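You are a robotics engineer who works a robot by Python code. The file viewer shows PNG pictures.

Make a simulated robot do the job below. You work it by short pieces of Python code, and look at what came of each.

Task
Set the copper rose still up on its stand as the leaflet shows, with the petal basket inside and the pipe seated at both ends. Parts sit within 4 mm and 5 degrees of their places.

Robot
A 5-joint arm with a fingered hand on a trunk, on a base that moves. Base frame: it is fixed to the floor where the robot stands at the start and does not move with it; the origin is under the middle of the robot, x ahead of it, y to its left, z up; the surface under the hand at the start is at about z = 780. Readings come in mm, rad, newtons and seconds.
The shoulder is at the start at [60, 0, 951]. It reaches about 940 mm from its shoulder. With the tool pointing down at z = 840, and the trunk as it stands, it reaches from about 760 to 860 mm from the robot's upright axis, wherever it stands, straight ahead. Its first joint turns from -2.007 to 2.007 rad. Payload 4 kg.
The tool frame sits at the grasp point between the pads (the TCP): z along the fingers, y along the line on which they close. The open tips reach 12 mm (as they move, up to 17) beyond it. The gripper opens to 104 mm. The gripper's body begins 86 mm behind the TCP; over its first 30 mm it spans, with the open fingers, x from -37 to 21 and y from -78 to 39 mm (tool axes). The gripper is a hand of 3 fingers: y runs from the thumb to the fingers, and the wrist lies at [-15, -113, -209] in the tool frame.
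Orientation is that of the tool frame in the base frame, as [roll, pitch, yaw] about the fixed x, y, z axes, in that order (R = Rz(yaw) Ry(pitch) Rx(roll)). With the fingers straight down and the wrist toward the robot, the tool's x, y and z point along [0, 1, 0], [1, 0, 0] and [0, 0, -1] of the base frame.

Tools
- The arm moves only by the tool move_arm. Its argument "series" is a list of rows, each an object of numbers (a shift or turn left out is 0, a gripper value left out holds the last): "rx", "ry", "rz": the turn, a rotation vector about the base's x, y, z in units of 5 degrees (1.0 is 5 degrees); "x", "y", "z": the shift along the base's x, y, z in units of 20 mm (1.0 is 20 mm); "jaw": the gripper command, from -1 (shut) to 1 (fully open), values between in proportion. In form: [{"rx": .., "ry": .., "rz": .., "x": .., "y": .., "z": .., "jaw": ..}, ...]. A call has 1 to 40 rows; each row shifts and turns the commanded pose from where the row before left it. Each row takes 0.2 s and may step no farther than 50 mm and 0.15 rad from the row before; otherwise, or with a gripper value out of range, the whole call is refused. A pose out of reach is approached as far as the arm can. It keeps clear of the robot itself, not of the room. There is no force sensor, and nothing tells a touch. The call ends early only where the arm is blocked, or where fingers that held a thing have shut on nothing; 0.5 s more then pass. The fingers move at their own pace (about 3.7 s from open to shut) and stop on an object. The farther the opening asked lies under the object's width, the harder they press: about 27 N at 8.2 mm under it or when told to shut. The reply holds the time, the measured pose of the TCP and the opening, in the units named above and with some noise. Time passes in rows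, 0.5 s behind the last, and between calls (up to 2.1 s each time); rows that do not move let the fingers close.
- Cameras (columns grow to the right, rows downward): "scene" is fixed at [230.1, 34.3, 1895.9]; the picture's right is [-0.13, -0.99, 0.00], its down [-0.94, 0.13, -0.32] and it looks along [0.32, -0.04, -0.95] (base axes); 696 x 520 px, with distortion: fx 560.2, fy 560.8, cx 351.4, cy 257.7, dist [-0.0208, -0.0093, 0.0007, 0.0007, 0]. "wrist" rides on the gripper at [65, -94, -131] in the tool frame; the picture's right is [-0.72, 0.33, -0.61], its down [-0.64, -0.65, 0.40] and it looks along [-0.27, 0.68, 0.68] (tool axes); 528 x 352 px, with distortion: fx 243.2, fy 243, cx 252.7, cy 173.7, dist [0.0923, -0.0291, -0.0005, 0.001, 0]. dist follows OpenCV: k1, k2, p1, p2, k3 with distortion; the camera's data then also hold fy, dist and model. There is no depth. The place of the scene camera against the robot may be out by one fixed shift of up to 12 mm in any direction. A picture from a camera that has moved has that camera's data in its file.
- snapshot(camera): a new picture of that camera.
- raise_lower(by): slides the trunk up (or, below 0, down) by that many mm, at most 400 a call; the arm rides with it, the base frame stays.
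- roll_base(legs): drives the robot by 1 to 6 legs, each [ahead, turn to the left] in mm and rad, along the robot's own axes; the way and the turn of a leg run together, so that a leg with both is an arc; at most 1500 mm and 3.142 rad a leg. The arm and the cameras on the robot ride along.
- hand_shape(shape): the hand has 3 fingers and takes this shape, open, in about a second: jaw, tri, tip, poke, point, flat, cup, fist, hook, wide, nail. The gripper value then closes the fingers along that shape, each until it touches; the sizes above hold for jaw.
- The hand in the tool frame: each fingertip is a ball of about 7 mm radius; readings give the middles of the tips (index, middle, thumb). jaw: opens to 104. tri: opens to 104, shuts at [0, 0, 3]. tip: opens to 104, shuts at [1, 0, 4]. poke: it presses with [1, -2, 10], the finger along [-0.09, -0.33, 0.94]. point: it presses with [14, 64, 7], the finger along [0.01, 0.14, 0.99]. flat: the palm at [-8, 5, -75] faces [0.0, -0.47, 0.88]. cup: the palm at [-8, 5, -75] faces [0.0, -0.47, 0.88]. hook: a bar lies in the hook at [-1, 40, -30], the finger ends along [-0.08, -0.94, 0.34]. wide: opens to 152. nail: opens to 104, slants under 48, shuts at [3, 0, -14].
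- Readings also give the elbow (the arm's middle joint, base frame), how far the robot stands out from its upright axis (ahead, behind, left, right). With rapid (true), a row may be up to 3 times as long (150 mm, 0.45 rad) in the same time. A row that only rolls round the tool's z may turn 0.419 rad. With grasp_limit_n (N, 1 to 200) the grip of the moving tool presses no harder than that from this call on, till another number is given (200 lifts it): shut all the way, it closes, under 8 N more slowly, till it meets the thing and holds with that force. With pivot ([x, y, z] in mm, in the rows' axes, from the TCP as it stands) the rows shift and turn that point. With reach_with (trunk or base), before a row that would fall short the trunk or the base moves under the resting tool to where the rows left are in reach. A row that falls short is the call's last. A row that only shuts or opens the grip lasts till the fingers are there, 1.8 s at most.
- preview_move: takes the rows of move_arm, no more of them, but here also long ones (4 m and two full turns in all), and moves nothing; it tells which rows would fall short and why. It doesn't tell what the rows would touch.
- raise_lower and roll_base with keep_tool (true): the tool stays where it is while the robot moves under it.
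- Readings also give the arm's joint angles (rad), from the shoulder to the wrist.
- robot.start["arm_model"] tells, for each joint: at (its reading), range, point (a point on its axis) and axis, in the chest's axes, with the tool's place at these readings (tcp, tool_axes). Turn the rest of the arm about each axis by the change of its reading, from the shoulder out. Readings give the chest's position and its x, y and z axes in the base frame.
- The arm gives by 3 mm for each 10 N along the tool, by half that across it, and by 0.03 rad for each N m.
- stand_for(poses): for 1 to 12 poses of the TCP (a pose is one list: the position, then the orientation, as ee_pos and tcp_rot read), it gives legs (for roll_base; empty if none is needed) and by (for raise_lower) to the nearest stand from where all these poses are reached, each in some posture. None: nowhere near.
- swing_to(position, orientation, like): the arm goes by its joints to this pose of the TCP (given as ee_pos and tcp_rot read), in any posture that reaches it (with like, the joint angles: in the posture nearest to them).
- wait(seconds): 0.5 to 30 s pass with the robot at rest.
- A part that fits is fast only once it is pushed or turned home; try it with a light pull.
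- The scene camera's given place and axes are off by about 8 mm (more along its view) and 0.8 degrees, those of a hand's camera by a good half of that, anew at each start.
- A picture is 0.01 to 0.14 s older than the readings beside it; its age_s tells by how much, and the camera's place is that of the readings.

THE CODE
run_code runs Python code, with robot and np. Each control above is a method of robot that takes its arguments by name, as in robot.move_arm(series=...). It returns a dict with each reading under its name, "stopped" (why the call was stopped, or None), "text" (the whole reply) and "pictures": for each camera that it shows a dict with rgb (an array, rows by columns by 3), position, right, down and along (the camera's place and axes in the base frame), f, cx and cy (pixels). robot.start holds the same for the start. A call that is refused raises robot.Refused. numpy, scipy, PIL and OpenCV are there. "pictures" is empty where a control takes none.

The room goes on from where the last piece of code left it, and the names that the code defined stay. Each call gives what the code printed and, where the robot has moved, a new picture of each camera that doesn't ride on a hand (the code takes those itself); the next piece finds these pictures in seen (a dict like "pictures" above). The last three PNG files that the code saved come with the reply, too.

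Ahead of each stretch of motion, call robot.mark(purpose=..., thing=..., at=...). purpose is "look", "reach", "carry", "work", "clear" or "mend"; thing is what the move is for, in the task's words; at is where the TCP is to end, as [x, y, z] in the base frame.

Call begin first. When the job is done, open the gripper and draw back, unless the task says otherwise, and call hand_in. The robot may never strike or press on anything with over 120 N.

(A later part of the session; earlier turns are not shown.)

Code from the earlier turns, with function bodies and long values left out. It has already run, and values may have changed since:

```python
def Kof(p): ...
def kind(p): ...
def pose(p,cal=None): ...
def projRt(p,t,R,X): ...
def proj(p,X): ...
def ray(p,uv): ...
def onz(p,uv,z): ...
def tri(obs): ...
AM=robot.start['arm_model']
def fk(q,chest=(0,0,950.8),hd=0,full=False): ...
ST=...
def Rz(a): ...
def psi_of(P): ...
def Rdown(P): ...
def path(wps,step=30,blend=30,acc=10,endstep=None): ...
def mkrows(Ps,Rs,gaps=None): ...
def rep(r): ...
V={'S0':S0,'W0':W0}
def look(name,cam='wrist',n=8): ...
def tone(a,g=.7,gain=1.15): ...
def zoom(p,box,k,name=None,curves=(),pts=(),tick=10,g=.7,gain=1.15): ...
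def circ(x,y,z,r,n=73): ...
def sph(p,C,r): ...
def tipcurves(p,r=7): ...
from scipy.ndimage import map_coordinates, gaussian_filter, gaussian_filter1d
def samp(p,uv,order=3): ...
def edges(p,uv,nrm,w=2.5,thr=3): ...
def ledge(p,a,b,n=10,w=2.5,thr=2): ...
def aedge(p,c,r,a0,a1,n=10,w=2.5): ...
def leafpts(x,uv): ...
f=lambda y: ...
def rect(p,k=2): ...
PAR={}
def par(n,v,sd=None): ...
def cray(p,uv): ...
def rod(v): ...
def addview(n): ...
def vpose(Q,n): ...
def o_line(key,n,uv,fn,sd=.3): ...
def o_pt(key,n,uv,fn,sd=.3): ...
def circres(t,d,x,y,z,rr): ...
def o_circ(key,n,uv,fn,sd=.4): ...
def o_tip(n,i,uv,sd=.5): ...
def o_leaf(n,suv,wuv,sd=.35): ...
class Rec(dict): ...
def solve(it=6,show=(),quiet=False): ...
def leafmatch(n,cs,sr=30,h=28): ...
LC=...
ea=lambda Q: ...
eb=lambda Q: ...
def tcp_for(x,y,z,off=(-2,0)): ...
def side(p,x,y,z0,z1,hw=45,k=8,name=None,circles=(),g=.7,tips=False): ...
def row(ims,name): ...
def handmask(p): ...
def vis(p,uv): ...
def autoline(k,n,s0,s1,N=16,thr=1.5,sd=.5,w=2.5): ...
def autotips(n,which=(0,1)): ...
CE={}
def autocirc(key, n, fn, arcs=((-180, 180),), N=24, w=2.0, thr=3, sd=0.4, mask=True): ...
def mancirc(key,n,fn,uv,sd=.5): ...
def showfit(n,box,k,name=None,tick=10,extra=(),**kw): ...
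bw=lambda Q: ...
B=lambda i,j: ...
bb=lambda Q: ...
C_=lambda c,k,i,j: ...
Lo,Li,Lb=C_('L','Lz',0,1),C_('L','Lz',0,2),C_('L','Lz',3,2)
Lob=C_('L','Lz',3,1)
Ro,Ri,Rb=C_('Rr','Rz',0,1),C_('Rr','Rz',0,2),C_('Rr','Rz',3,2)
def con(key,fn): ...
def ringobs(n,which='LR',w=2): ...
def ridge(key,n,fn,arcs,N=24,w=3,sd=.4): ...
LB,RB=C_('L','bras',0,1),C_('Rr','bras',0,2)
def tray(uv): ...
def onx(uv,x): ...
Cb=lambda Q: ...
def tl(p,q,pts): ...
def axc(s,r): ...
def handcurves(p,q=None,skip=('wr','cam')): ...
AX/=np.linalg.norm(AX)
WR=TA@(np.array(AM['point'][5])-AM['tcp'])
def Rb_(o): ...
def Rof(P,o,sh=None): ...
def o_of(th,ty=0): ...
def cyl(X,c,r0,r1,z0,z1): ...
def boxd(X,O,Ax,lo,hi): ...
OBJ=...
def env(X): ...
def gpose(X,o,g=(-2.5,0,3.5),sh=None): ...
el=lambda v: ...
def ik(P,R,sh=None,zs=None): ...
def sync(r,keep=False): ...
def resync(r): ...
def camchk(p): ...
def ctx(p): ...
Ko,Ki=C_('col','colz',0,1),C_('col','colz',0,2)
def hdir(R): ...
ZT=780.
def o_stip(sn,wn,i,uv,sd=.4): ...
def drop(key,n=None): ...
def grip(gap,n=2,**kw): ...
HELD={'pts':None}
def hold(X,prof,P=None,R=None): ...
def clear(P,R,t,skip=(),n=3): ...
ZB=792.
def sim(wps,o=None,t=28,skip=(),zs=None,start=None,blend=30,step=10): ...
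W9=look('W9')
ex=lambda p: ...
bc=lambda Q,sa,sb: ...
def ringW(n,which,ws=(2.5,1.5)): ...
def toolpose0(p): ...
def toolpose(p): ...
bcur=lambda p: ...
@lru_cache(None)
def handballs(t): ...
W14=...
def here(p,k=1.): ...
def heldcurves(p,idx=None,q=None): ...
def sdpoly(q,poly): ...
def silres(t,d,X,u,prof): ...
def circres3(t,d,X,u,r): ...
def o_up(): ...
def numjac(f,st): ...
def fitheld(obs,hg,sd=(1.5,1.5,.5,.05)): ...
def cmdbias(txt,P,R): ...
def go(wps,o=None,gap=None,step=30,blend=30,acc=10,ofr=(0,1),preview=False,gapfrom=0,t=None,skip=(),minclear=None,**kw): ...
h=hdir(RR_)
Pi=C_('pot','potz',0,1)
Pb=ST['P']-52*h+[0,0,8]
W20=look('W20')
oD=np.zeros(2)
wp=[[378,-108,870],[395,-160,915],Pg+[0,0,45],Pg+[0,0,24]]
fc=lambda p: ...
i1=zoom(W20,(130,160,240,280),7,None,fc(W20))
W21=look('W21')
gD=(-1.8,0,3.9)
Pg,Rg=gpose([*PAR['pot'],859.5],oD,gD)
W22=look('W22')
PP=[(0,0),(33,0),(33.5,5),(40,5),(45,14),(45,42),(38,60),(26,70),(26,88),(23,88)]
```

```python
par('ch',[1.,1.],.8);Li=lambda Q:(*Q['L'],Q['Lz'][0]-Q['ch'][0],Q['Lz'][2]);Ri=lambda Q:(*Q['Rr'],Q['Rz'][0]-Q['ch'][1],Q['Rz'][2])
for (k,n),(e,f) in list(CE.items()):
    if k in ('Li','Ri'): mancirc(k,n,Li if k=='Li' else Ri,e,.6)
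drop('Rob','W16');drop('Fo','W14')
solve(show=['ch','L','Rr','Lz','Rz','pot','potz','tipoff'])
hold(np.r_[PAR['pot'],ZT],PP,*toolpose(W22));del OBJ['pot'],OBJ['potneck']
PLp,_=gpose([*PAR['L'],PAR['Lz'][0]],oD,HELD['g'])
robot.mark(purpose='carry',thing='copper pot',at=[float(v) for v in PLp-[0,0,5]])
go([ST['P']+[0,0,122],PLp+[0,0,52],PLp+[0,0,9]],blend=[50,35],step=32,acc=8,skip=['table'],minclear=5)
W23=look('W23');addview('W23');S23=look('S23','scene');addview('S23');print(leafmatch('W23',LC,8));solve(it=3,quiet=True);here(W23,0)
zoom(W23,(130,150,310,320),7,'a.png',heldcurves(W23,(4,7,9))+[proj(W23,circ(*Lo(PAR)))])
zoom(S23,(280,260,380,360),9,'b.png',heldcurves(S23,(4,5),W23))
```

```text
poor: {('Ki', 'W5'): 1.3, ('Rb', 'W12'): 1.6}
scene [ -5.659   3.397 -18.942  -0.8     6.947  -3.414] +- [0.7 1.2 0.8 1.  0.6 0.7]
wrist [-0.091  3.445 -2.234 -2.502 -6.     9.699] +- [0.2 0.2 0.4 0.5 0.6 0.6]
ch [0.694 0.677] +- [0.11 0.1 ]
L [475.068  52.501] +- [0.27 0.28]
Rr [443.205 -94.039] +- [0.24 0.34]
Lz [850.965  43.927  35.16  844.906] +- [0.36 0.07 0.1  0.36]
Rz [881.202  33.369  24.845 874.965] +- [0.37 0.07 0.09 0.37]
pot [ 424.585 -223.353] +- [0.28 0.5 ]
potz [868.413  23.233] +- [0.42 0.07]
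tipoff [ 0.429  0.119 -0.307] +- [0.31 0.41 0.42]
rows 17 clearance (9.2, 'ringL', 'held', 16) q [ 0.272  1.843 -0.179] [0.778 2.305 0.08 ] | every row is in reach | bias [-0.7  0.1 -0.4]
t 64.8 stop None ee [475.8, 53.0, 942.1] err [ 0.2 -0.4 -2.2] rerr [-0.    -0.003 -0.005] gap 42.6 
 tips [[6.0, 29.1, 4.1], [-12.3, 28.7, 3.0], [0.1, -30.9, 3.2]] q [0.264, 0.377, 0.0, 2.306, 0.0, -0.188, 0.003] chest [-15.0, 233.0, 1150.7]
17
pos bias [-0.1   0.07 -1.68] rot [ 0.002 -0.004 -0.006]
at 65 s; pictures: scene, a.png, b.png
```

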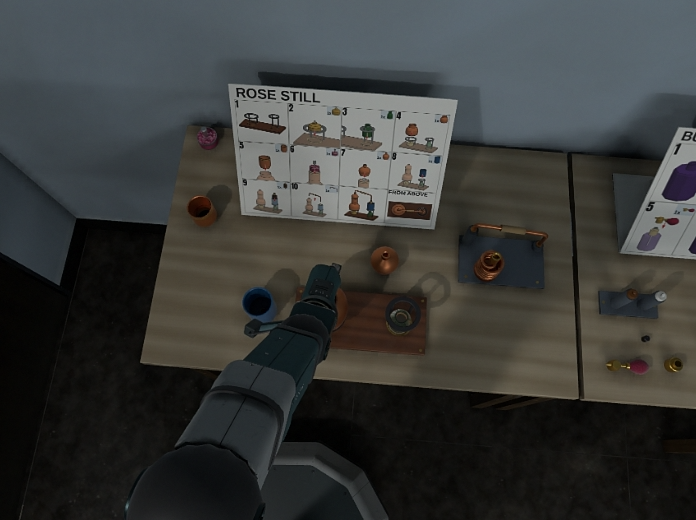

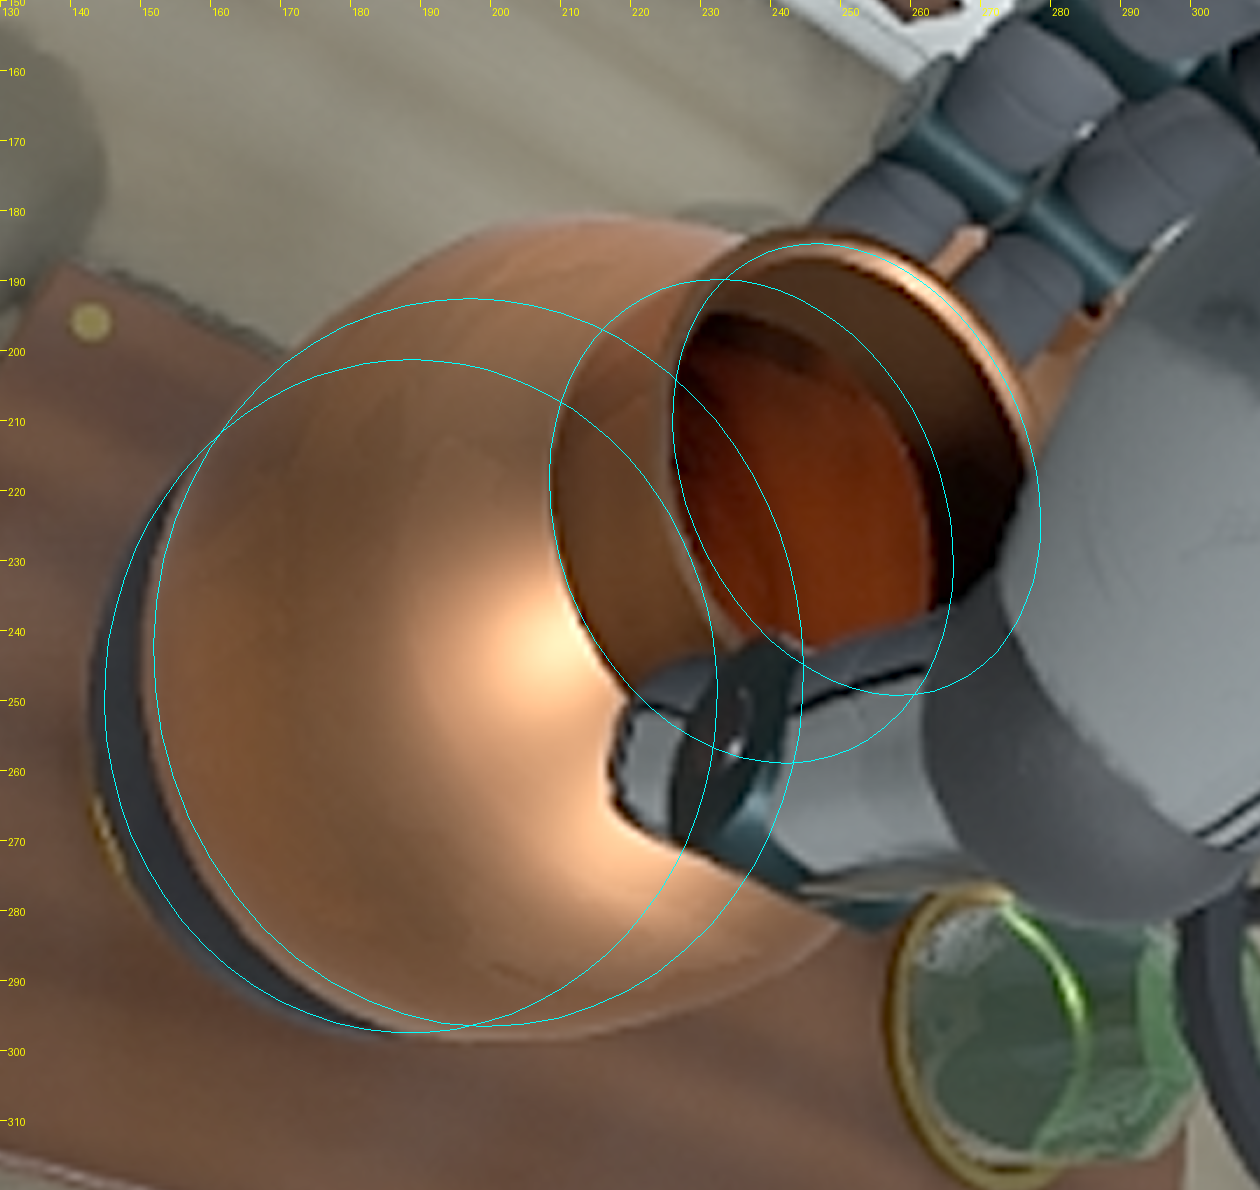

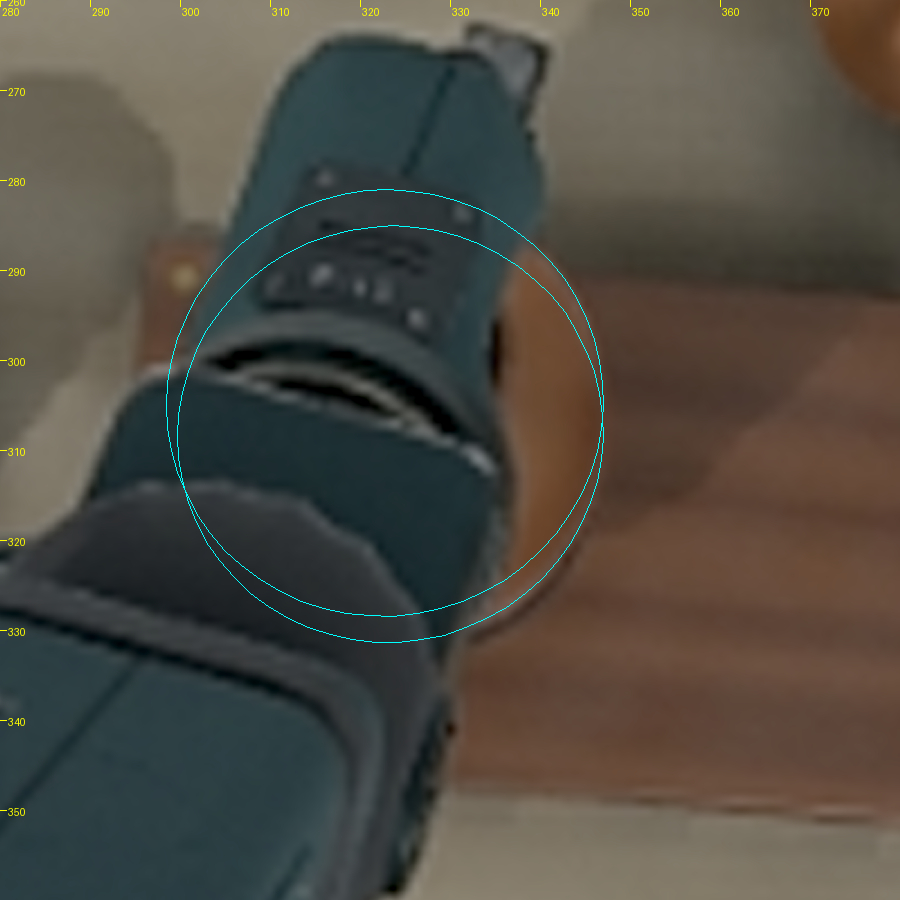

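```python
def heldedge(p,r,h,arcs=((-180,180),),N=36,w=2.5,q=None,thr=3):
    P,R=toolpose(q or p);u=R@HELD['u'];C=P+R@HELD['g']+h*u;t,_=pose(p);a=(t-C)-u*((t-C)@u);a/=np.linalg.norm(a);b=np.cross(u,a)
    an=np.radians(np.concatenate([np.linspace(x,y,max(2,int(N*(y-x)/360))) for x,y in arcs]));X=lambda an:C+r*(np.outer(np.cos(an),a)+np.outer(np.sin(an),b))
    uv=proj(p,X(an));tg=proj(p,X(an+.01))-uv;tg/=np.linalg.norm(tg,axis=1)[:,None];ok=vis(p,uv)
    return edges(p,uv[ok],np.c_[-tg[ok,1],tg[ok,0]],w,thr)
autocirc('Lob','W23',Lob,[(-50,40)],N=48);ridge('RB','W23',RB,[(-60,60)],w=5);solve(it=3,quiet=True)
e1=heldedge(W23,23,88);e2=heldedge(W23,26,70,[(-80,40)])
fitheld([(W23,W23,(23.2,88.4),e1,.4),(W23,W23,(26,70.4),e2,.5)],79,(1.5,1.5,.3,.008))
def rel(p,T):
    P,R=toolpose(p);d=P+R@HELD['g']-np.array(T);print('held - target',d.round(2),'up',(R@HELD['u']).round(3));return d
d=rel(W23,[*PAR['L'],PAR['Lz'][0]])
go([ST['P']-[d[0],d[1],4],ST['P']-[d[0],d[1],d[2]+7.5]],step=4,acc=3,blend=2)
W24=look('W24');addview('W24');print(leafmatch('W24',LC,8));solve(it=3,quiet=True);here(W24,0);rel(W24,[*PAR['L'],PAR['Lz'][0]])
zoom(W24,(130,150,310,320),7,'a.png',heldcurves(W24,(4,7,9))+[proj(W24,circ(*Lob(PAR)))])
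```

```text
held shift [-0.301  1.271 -0.049] lean deg [0.012 0.262] dr [ 0.201 -0.179] +- [0.36 0.35 0.3 ] [0.4 0.5] rms 0.89 g [-1.297 -1.017 84.417] u [ 0.001 -0.006 -1.   ]
held - target [-0.79  0.34  7.43] up [-0.009  0.002  1.   ]
rows 5 clearance (-1.1, 'ringL', 'held', 4) q [[[ 238.913  186.497]
  [ 230.696  189.744]
  [ 228.763  194.277]
  [ 226.123  198.771]
  [ 224.664  204.244]
  [ 224.544  210.298]
  [ 224.633  216.762]
  [ 226.051  223.356]
  [ 228.649  229.728]]

 [[ -14.552   10.016]
  [ -10.333    9.986]
  [ -11.989    9.561]
  [ -11.879   10.348]
  [ -12.346   10.892]
  [ -13.243   11.581]
  [ -12.63    12.267]
  [ -12.58    12.997]
  [ -12.204   13.606]]

 [[-221.905 -194.056]
  [-217.906 -197.274]
  [-214.318 -201.382]
  [-211.788 -206.662]
  [-209.861 -212.679]
  [-208.845 -219.422]
  [-209.546 -226.573]
  [-211.015 -233.896]
  [-213.988 -240.877]]] [[[ 238.953  186.536]
  [ 230.735  189.783]
  [ 228.803  194.316]
  [ 226.163  198.81 ]
  [ 224.703  204.283]
  [ 224.583  210.337]
  [ 224.672  216.801]
  [ 226.091  223.395]
  [ 228.688  229.767]]

 [[ -14.549   10.019]
  [ -10.331    9.988]
  [ -11.986    9.563]
  [ -11.877   10.35 ]
  [ -12.344   10.894]
  [ -13.24    11.583]
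  [ -12.627   12.27 ]
  [ -12.578   12.999]
  [ -12.202   13.608]]

 [[-221.868 -194.02 ]
  [-217.869 -197.237]
  [-214.281 -201.345]
  [-211.751 -206.625]
  [-209.824 -212.642]
  [-208.808 -219.385]
  [-209.51  -226.536]
  [-210.978 -233.859]
  [-213.951 -240.84 ]]] | every row is in reach | bias [-0.4 -0.2 -0.6]
t 66.1 stop None ee [475.7, 52.5, 929.8] err [-0.6 -0.5  0.4] rerr [-0.001 -0.004 -0.005] gap 42.6 
 tips [[6.0, 29.1, 4.1], [-10.6, 28.8, 3.2], [-1.0, -32.4, 2.6]] q [0.264, 0.414, 0.0, 2.302, 0.0, -0.225, 0.003] chest [-15.1, 233.1, 1150.7]
17
pos bias [ 0.32 -0.01  1.21] rot [ 0.002 -0.002 -0.005]
held - target [ 0.27 -0.05 -4.64] up [-0.007  0.002  1.   ]
at 66 s; pictures: scene, a.png
```

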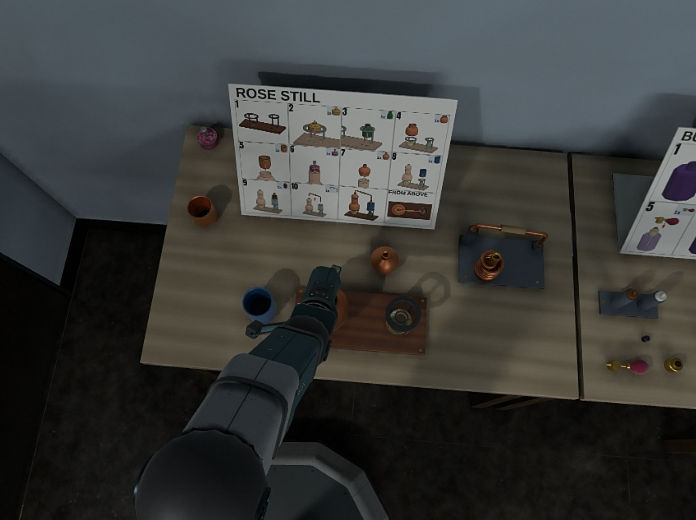

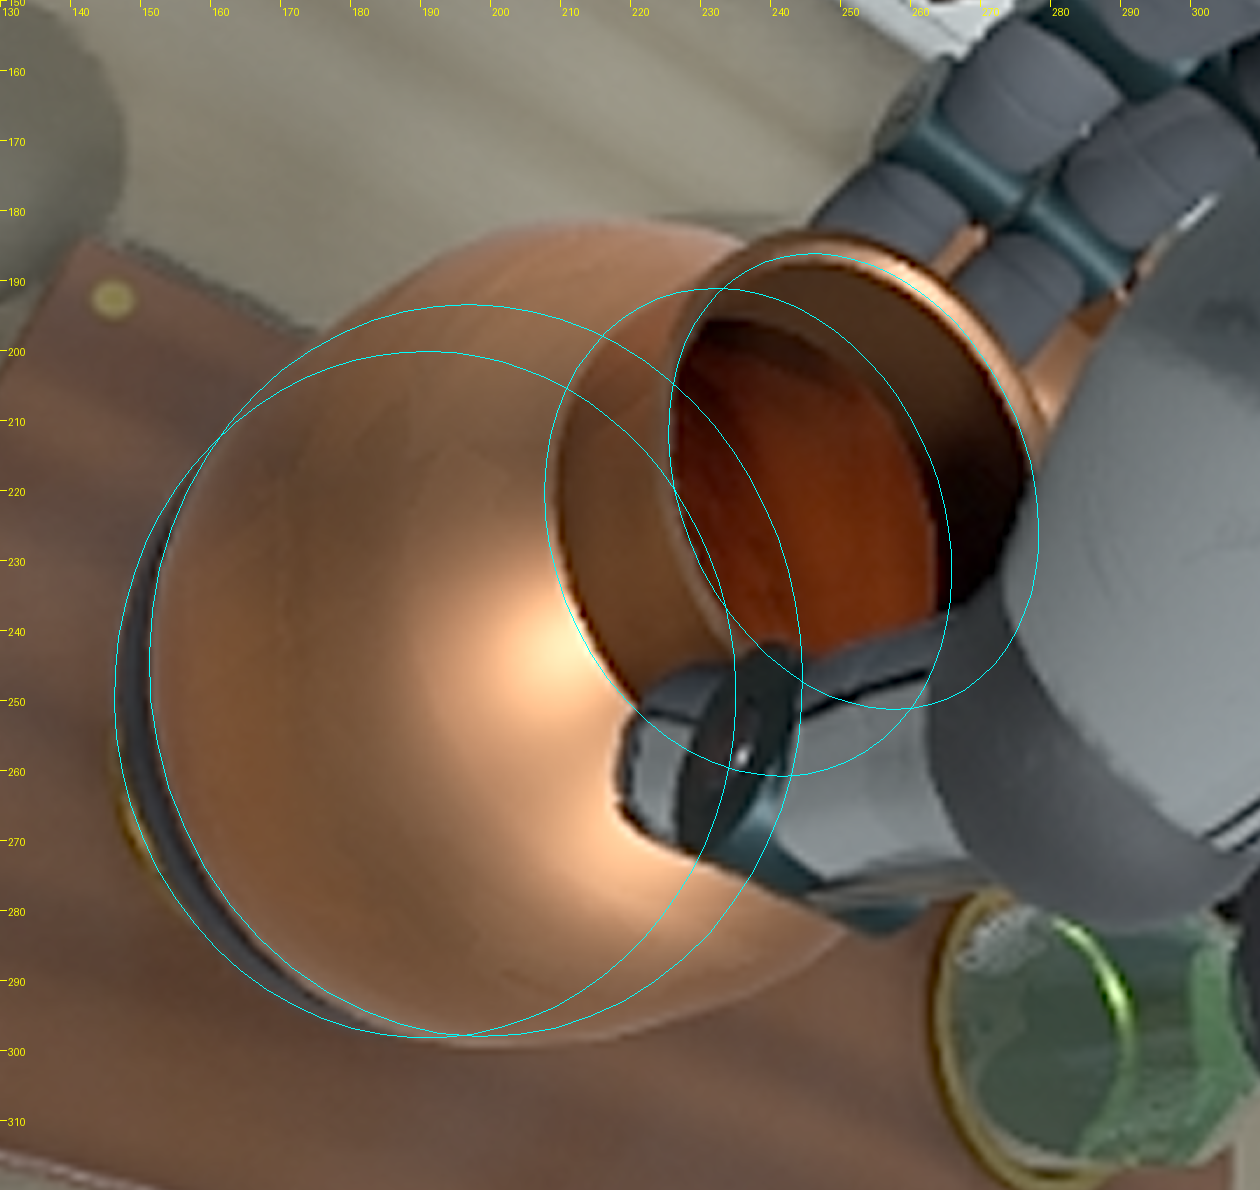

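```python
def _mkik():
    pt=np.array(AM['point']);L1=np.linalg.norm(pt[3]-pt[1]);L2=np.linalg.norm(pt[5]-pt[3])
    el=lambda v:np.arctan2(v[2],np.hypot(v[0],v[1]));e1,e2,e3=el(pt[3]-pt[1]),el(pt[5]-pt[3]),el(np.array(AM['axis'][6]));at=AM['at']
    def ik(P,R,sh=None,zs=None):
        sh=ST['sh'] if sh is None else np.array(sh);zs=ST['zs'] if zs is None else zs
        Wp=P+R@WR;d=Wp[:2]-sh;r=np.linalg.norm(d);h=Wp[2]-zs;D=np.hypot(r,h)
        if D>L1+L2: return np.full(3,9.)
        a1=np.arctan2(h,r)+np.arccos((L1**2+D*D-L2**2)/(2*L1*D));a2=np.arctan2(h,r)-np.arccos((L2**2+D*D-L1**2)/(2*L2*D));A=R@AX;a3=np.arctan2(A[2],A[:2]@d/r)
        return np.array([at[1]+e1-a1,at[3]+(a1-a2)-(e1-e2),at[5]+(a2-a3)-(e2-e3)])
    return ik
ik=_mkik()
def mark(p,t,P): robot.mark(purpose=p,thing=t,at=[round(float(v),1) for v in P])
HELD['pts']=None;OBJ['pot']=(PAR['L'].copy(),0,45,847,907);OBJ['potneck']=(PAR['L'].copy(),0,26,847,935.3);OBJ['column']=(PAR['col'].copy(),0,26.5,780,838)
mark('clear','copper pot',ST['P']+[0,0,28])
grip(70,1)
go([ST['P']+[0,0,28]],step=20,acc=9,minclear=3)
W25=look('W25');addview('W25');print(leafmatch('W25',LC,8))
par('pot2',[*PAR['L'],935.3]);Pi2=lambda Q:(*Q['pot2'],Q['potz'][1]);autocirc('Pi2','W25',Pi2,N=36);solve(it=3,quiet=True,show=['pot2','L','col'])
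row([showfit('W25',(130,150,310,320),5),side(W9,*PAR['col'],765,850,32,8),side(W14,*PAR['col'],755,850,32,7)],'a.png')
```

```text
t 67.3 stop None ee [475.5, 52.6, 929.7] err [-0.8 -0.4  0.3] rerr [-0.001 -0.004 -0.005] gap 70.2 
 tips [[6.6, 41.7, 4.1], [-10.9, 42.4, 4.4], [0.0, -42.8, 2.5]] q [0.262, 0.415, 0.0, 2.302, 0.0, -0.225, 0.003] chest [-15.3, 233.2, 1150.7]
rows 4 clearance (8.4, 'potneck', 'thumb', 0) q [ 0.335  2.301 -0.21 ] [ 0.404  2.302 -0.14 ] | every row is in reach | bias [-0.7 -0.2 -0.4]
t 68.4 stop None ee [475.2, 53.3, 956.2] err [-1.1  0.3 -1.2] rerr [-0.001 -0.004 -0.005] gap 70.4 
 tips [[6.6, 41.7, 4.1], [-10.9, 42.4, 4.4], [0.0, -42.8, 2.5]] q [0.262, 0.337, 0.0, 2.306, 0.0, -0.148, 0.005] chest [-15.4, 233.2, 1150.7]
17
pot2 [474.932  52.414 934.044] +- [0.69 0.78 1.14]
L [475.079  52.445] +- [0.26 0.28]
col [732.818 285.256] +- [0.51 0.3 ]
at 68 s; pictures: scene, a.png
```

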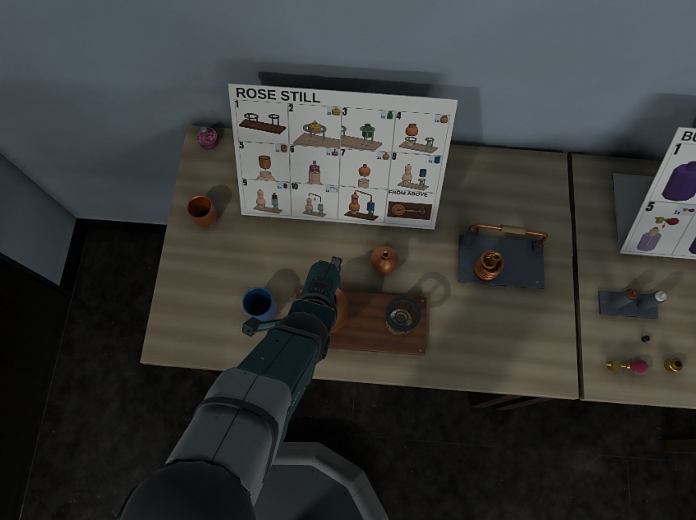

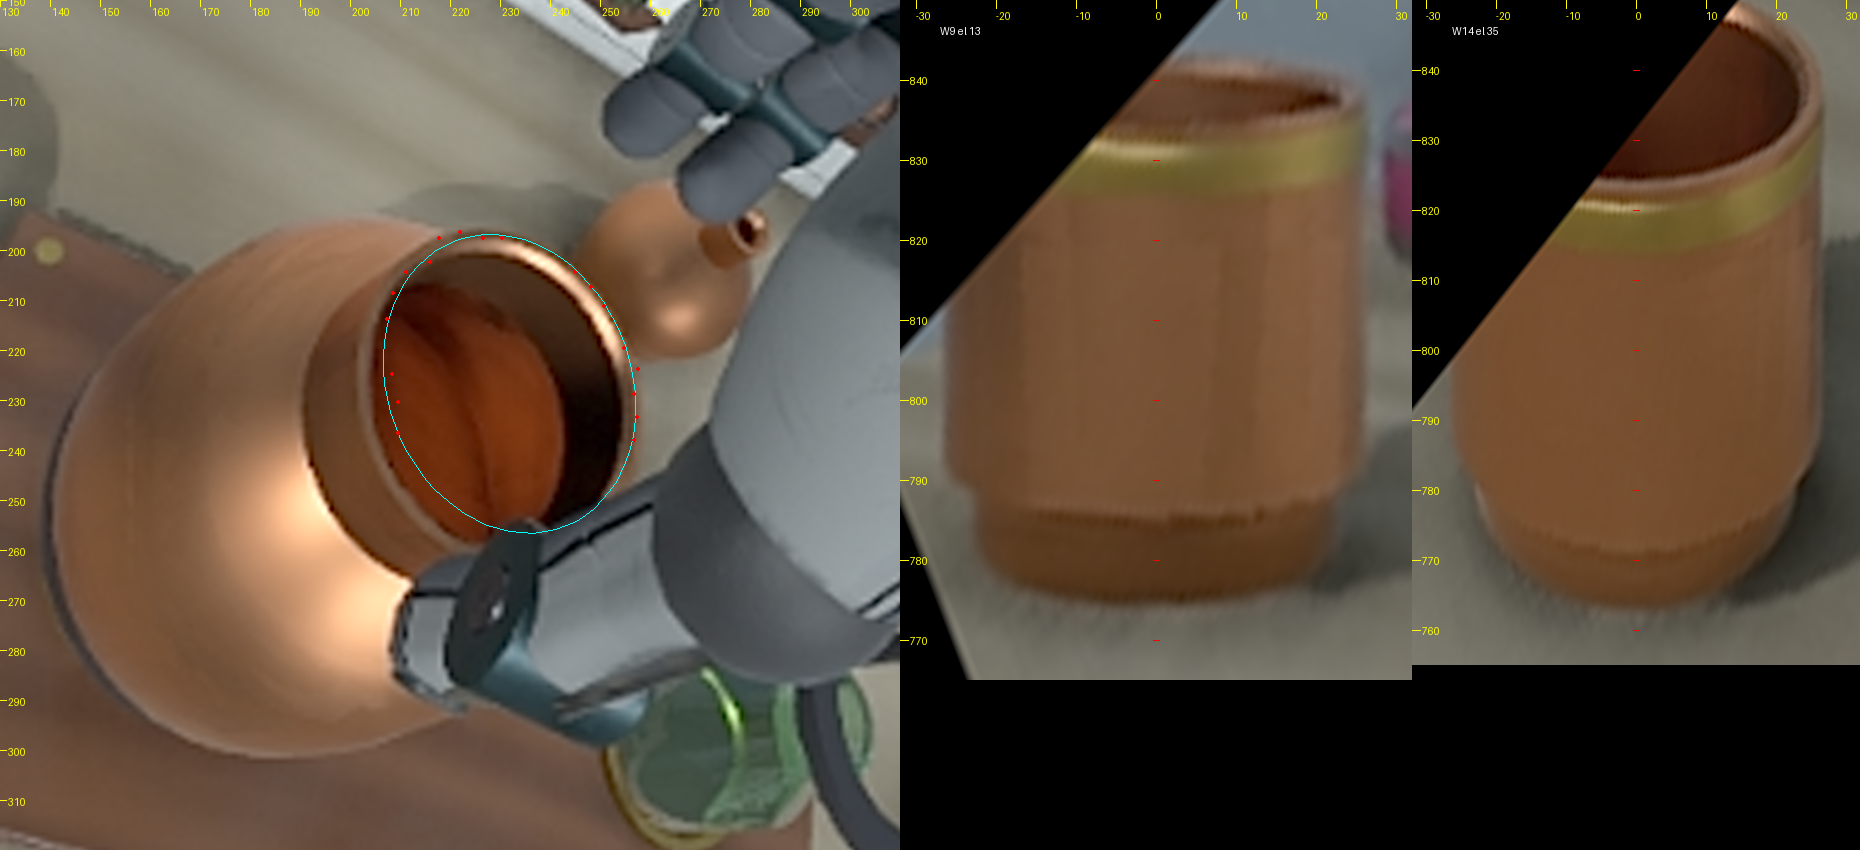

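```python
drop('Pi2')
Pg,Rg=gpose([*PAR['col'],825],oD,(-1.6,-.8,3.9))
mark('reach','copper column',Pg)
go([[650,240,950],Pg+[0,0,70],Pg+[0,0,30]],blend=[70,30],step=35,minclear=5)
W26=look('W26');addview('W26');S26=look('S26','scene');addview('S26');print(leafmatch('W26',LC,8))
PAR['pot2']=np.r_[onz(W25,(229.3,229.3),934)]
for w in (2,1.5):
    autocirc('Pi2','W25',Pi2,N=36,w=w);autocirc('Pi2','S26',Pi2,w=w);autocirc('Ki','W26',Ki,N=36,w=w);autoline('rc','W26',50,600);autoline('skb','W26',20,300);solve(it=3,quiet=True,show=['pot2','L','col','colz'])
row([showfit('W25',(130,170,290,320),5,extra=[proj(W25,circ(*Lob(PAR)))]),showfit('S26',(290,275,360,345),11,extra=[proj(S26,circ(*Lob(PAR)))])],'a.png')
showfit('W26',(0,0,528,352),3,'w.png',50)
```

```text
rows 15 clearance (15.4, 'potneck', 'thumb', 1) q [ 0.34   1.369 -0.138] [1.011 2.294 0.15 ] | every row is in reach | bias [-0.3 -0.4 -0.2]
t 71.9 stop None ee [731.6, 287.0, 858.2] err [-1.9  0.1 -0.7] rerr [-0.001  0.002  0.001] gap 70.4 
 tips [[6.6, 41.7, 4.1], [-10.9, 42.4, 4.4], [0.0, -42.8, 2.5]] q [-0.216, 1.007, 0.0, 1.379, 0.0, 0.112, -0.002] chest [-15.3, 233.4, 1150.7]
3
pot2 [470.892  55.029 934.197] +- [0.37 0.37 0.65]
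L [475.14   52.357] +- [0.25 0.28]
col [733.033 285.269] +- [0.46 0.28]
colz [837.639  26.     23.417  26.    790.     20.   ] +- [   0.4  1000.      0.08 1000.   1000.   1000.  ]
pot2 [471.149  54.755 933.957] +- [0.37 0.38 0.65]
L [475.118  52.359] +- [0.25 0.28]
col [733.028 285.326] +- [0.46 0.28]
colz [837.625  26.     23.382  26.    790.     20.   ] +- [   0.4  1000.      0.08 1000.   1000.   1000.  ]
at 72 s; pictures: scene, a.png, w.png
```

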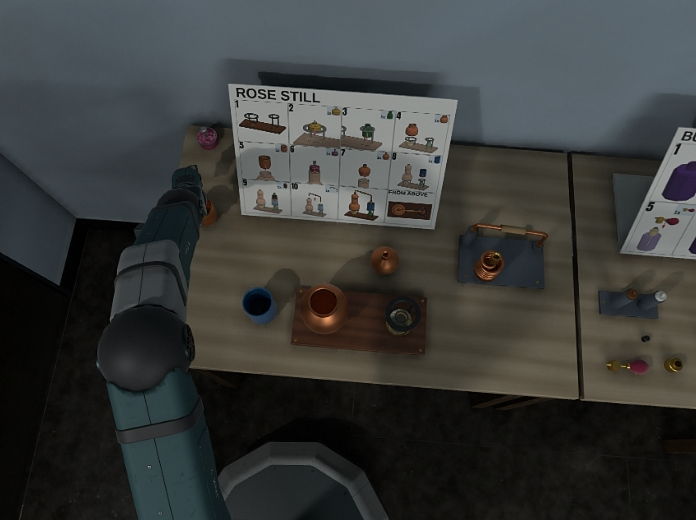

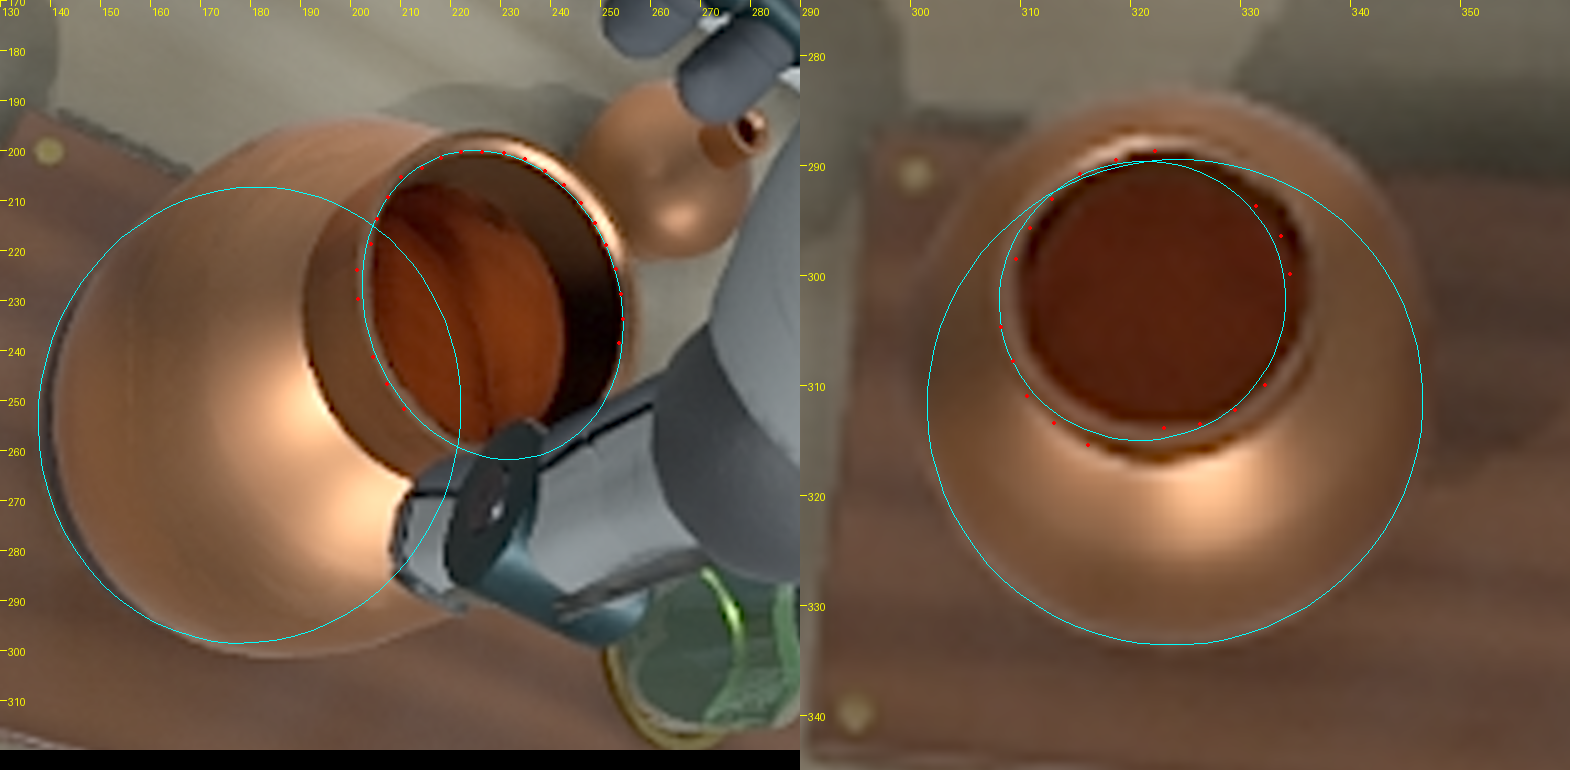

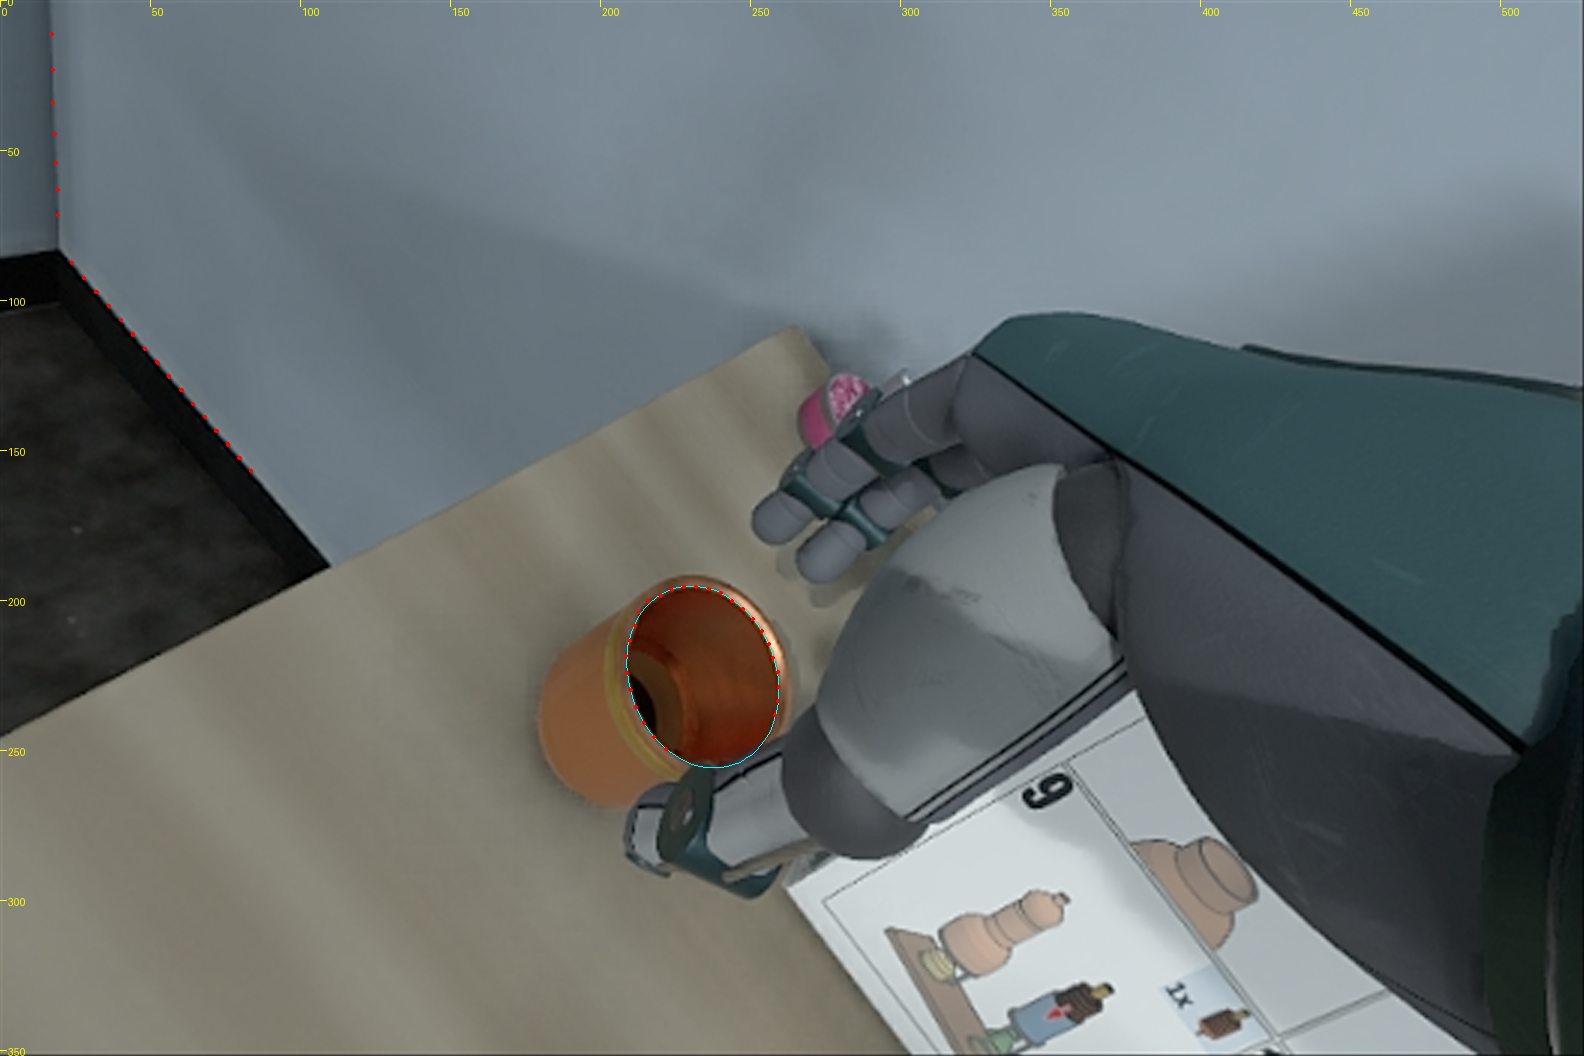

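```python
POL={'s':0}
def edges(p,uv,nrm,w=2.5,thr=3):
    out=[];s=np.arange(-w,w+.01,.1);uv=np.asarray(uv)
    for q,n in zip(uv,nrm):
        if not(2<q[0]<p['rgb'].shape[1]-3 and 2<q[1]<p['rgb'].shape[0]-3): continue
        if POL['s'] and (q-POL['c'])@n<0: n=-n
        v=samp(p,q+np.outer(s,n))
        if POL['s']: g=POL['s']*gaussian_filter1d(60*np.log(np.clip(v.mean(1),0,255)+25),4,order=1,mode='nearest')*17
        else: g=np.linalg.norm(gaussian_filter1d(v,4,axis=0,order=1,mode='nearest'),axis=1)*10
        i=np.argmax(g)
        if 3<i<len(s)-4 and g[i]>thr: out.append(q+s[i]*n)
    return np.array(out).reshape(-1,2)
def rim(key,n,fn,pol=1,**kw):
    POL.update(s=pol,c=proj(V[n],fn(PAR)[:3])[0])
    try: return autocirc(key,n,fn,**kw)
    finally: POL['s']=0
def heldrim(p,r,h,pol=1,q=None,**kw):
    P,R=toolpose(q or p);POL.update(s=pol,c=proj(p,P+R@(HELD['g']+h*HELD['u']))[0])
    try: return heldedge(p,r,h,q=q,**kw)
    finally: POL['s']=0
PAR['pot2']=np.array([474.5,52.4,932])
for w in (3,2):
    rim('Pi2','W25',Pi2,N=36,w=w);rim('Pi2','S26',Pi2,w=w)
    for n in ('S1','W13','W17','W18','W21'): rim('Pi',n,Pi,w=2)
    solve(it=3,quiet=True)
solve(it=2,show=['pot2','L','potz','Lz','aW25'])
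row([showfit('W25',(130,170,290,320),5,extra=[proj(W25,circ(*Lob(PAR))),proj(W25,circ(*PAR['pot2'][:2],PAR['pot2'][2]-18,26))]),showfit('S26',(290,275,360,345),11,extra=[proj(S26,circ(*PAR['L'],PAR['pot2'][2]-z,45)) for z in (46,74)])],'a.png')
```

```text
poor: {('Rb', 'W12'): 1.6}
scene [ -5.637   2.98  -19.576  -1.158   7.093  -3.072] +- [0.7 1.  0.8 0.8 0.6 0.6]
wrist [ 0.124  3.619 -2.075 -2.35  -5.934  9.959] +- [0.2 0.2 0.4 0.5 0.5 0.6]
pot2 [473.827  51.71  929.454] +- [0.34 0.35 0.61]
L [475.115  52.343] +- [0.25 0.27]
potz [867.971  23.235] +- [0.39 0.06]
Lz [850.602  43.95   35.198 844.522] +- [0.33 0.07 0.1  0.33]
aW25 [ 0.285 -0.538 -0.139  0.    -0.     0.   ] +- [0.26 0.28 0.36 0.   0.   0.  ]
at 72 s; pictures: a.png
```

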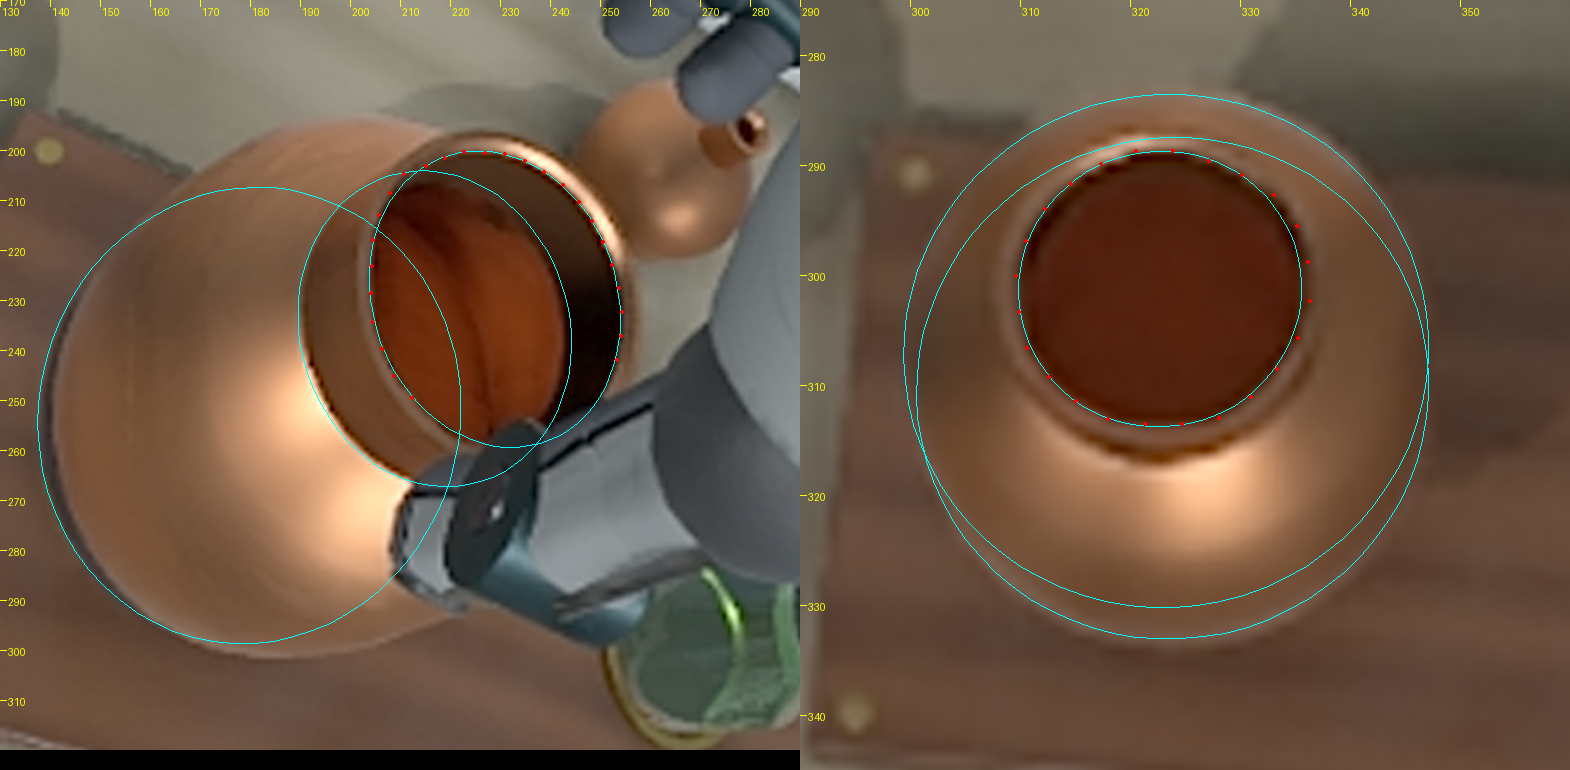

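```python
OBJ['pot']=(PAR['L'].copy(),0,45,850,902);OBJ['potneck']=(PAR['pot2'][:2].copy(),23,26,900,929.6)
for n in ('S0','W0','W26'): rim('Ki',n,Ki,N=30)
solve(it=2,quiet=True,show=['col','colz']);here(W26,.5)
Pg,Rg=gpose([*PAR['col'],825],oD,(-1.6,-.8,3.9))
go([Pg],step=14,acc=6,minclear=3)
grip(0,1,grasp_limit_n=15)
W27=look('W27');addview('W27');print(leafmatch('W27',LC,8));autoline('rc','W27',50,600);autoline('skb','W27',20,250);solve(it=2,quiet=True);here(W27,0)
KP=[(0,0),(21,0),(22.3,1.5),(22.3,12),(26,12),(26,57.7),(23.3,57.7)]
hold(np.r_[PAR['col'],ZT],KP,*toolpose(W27))
def heldsil(p,q=None,hs=(),N=0,w=2.5):
    P,R=toolpose(q or p);u=R@HELD['u'];X=P+R@HELD['g'];t,_=pose(p);a=(t-X)-u*((t-X)@u);D=np.linalg.norm(a);a/=D;b=np.cross(u,a);out=[]
    for r,h0,h1,sg in hs:
        c=r/D;Y=X+r*(c*a+sg*np.sqrt(1-c*c)*b)+np.outer(np.linspace(h0,h1,8),u);uv=proj(p,Y);tg=proj(p,Y+u)-uv;tg/=np.linalg.norm(tg,axis=1)[:,None];ok=vis(p,uv);out+=list(edges(p,uv[ok],np.c_[-tg[ok,1],tg[ok,0]],w,2))
    return np.array(out).reshape(-1,2)
def colobs(p): return [(p,p,(23.3,57.7),heldrim(p,23.3,57.7),.4),(p,p,'sil',np.r_[heldsil(p,hs=[(26,16,46,-1),(26,16,46,1)]),heldedge(p,26,12,[(-75,75)],w=2)],.4)]
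def showheld(p,box,k,obs,idx=None,name=None,extra=()): return zoom(p,box,k,name,heldcurves(p,idx)+list(extra),[q for o in obs if o[0] is p for q in o[3]])
ob=colobs(W27);fitheld(ob,45,(1.5,1.5,.4,.02));showheld(W27,(170,160,300,290),8,ob,(1,4,6),'a.png')
```

```text
col [733.087 285.277] +- [0.46 0.27]
colz [837.575  26.     23.268  26.    790.     20.   ] +- [   0.4  1000.      0.08 1000.   1000.   1000.  ]
pos bias [-1.64  0.32 -0.16] rot [-0.002  0.003  0.001]
rows 5 clearance (7.8, 'column', 'thumb', 4) q [1.015 1.341 0.079] [1.076 1.371 0.11 ] | every row is in reach | bias [ 0.7 -1.1 -0.6]
t 73.4 stop None ee [733.4, 286.1, 827.1] err [-0.4 -0.8 -1.8] rerr [-0.001  0.002  0.001] gap 70.4 
 tips [[6.6, 41.7, 4.1], [-10.9, 42.4, 4.4], [0.0, -42.8, 2.5]] q [-0.215, 1.079, 0.0, 1.342, 0.0, 0.077, -0.003] chest [-15.3, 233.3, 1150.7]
t 74.9 stop None ee [733.3, 286.6, 827.1] err [-0.5 -0.3 -1.8] rerr [-0.001 -0.001  0.001] gap 44.6 
 tips [[6.2, 29.0, 4.0], [-11.7, 29.2, 4.0], [0.0, -31.4, 3.1]] q [-0.215, 1.077, 0.0, 1.344, 0.0, 0.075, -0.002] chest [-15.3, 233.3, 1150.7]
1
pos bias [-1.28 -0.25 -1.16] rot [-0.003  0.002 -0.   ]
held shift [-0.033  0.523 -0.047] lean deg [0.263 0.529] dr [ 0.125 -0.48 ] +- [0.37 0.34 0.4 ] [0.4 0.4] rms 0.69 g [-1.604  0.32  47.788] u [ 0.002 -0.012 -1.   ]
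at 75 s; pictures: scene, a.png
```

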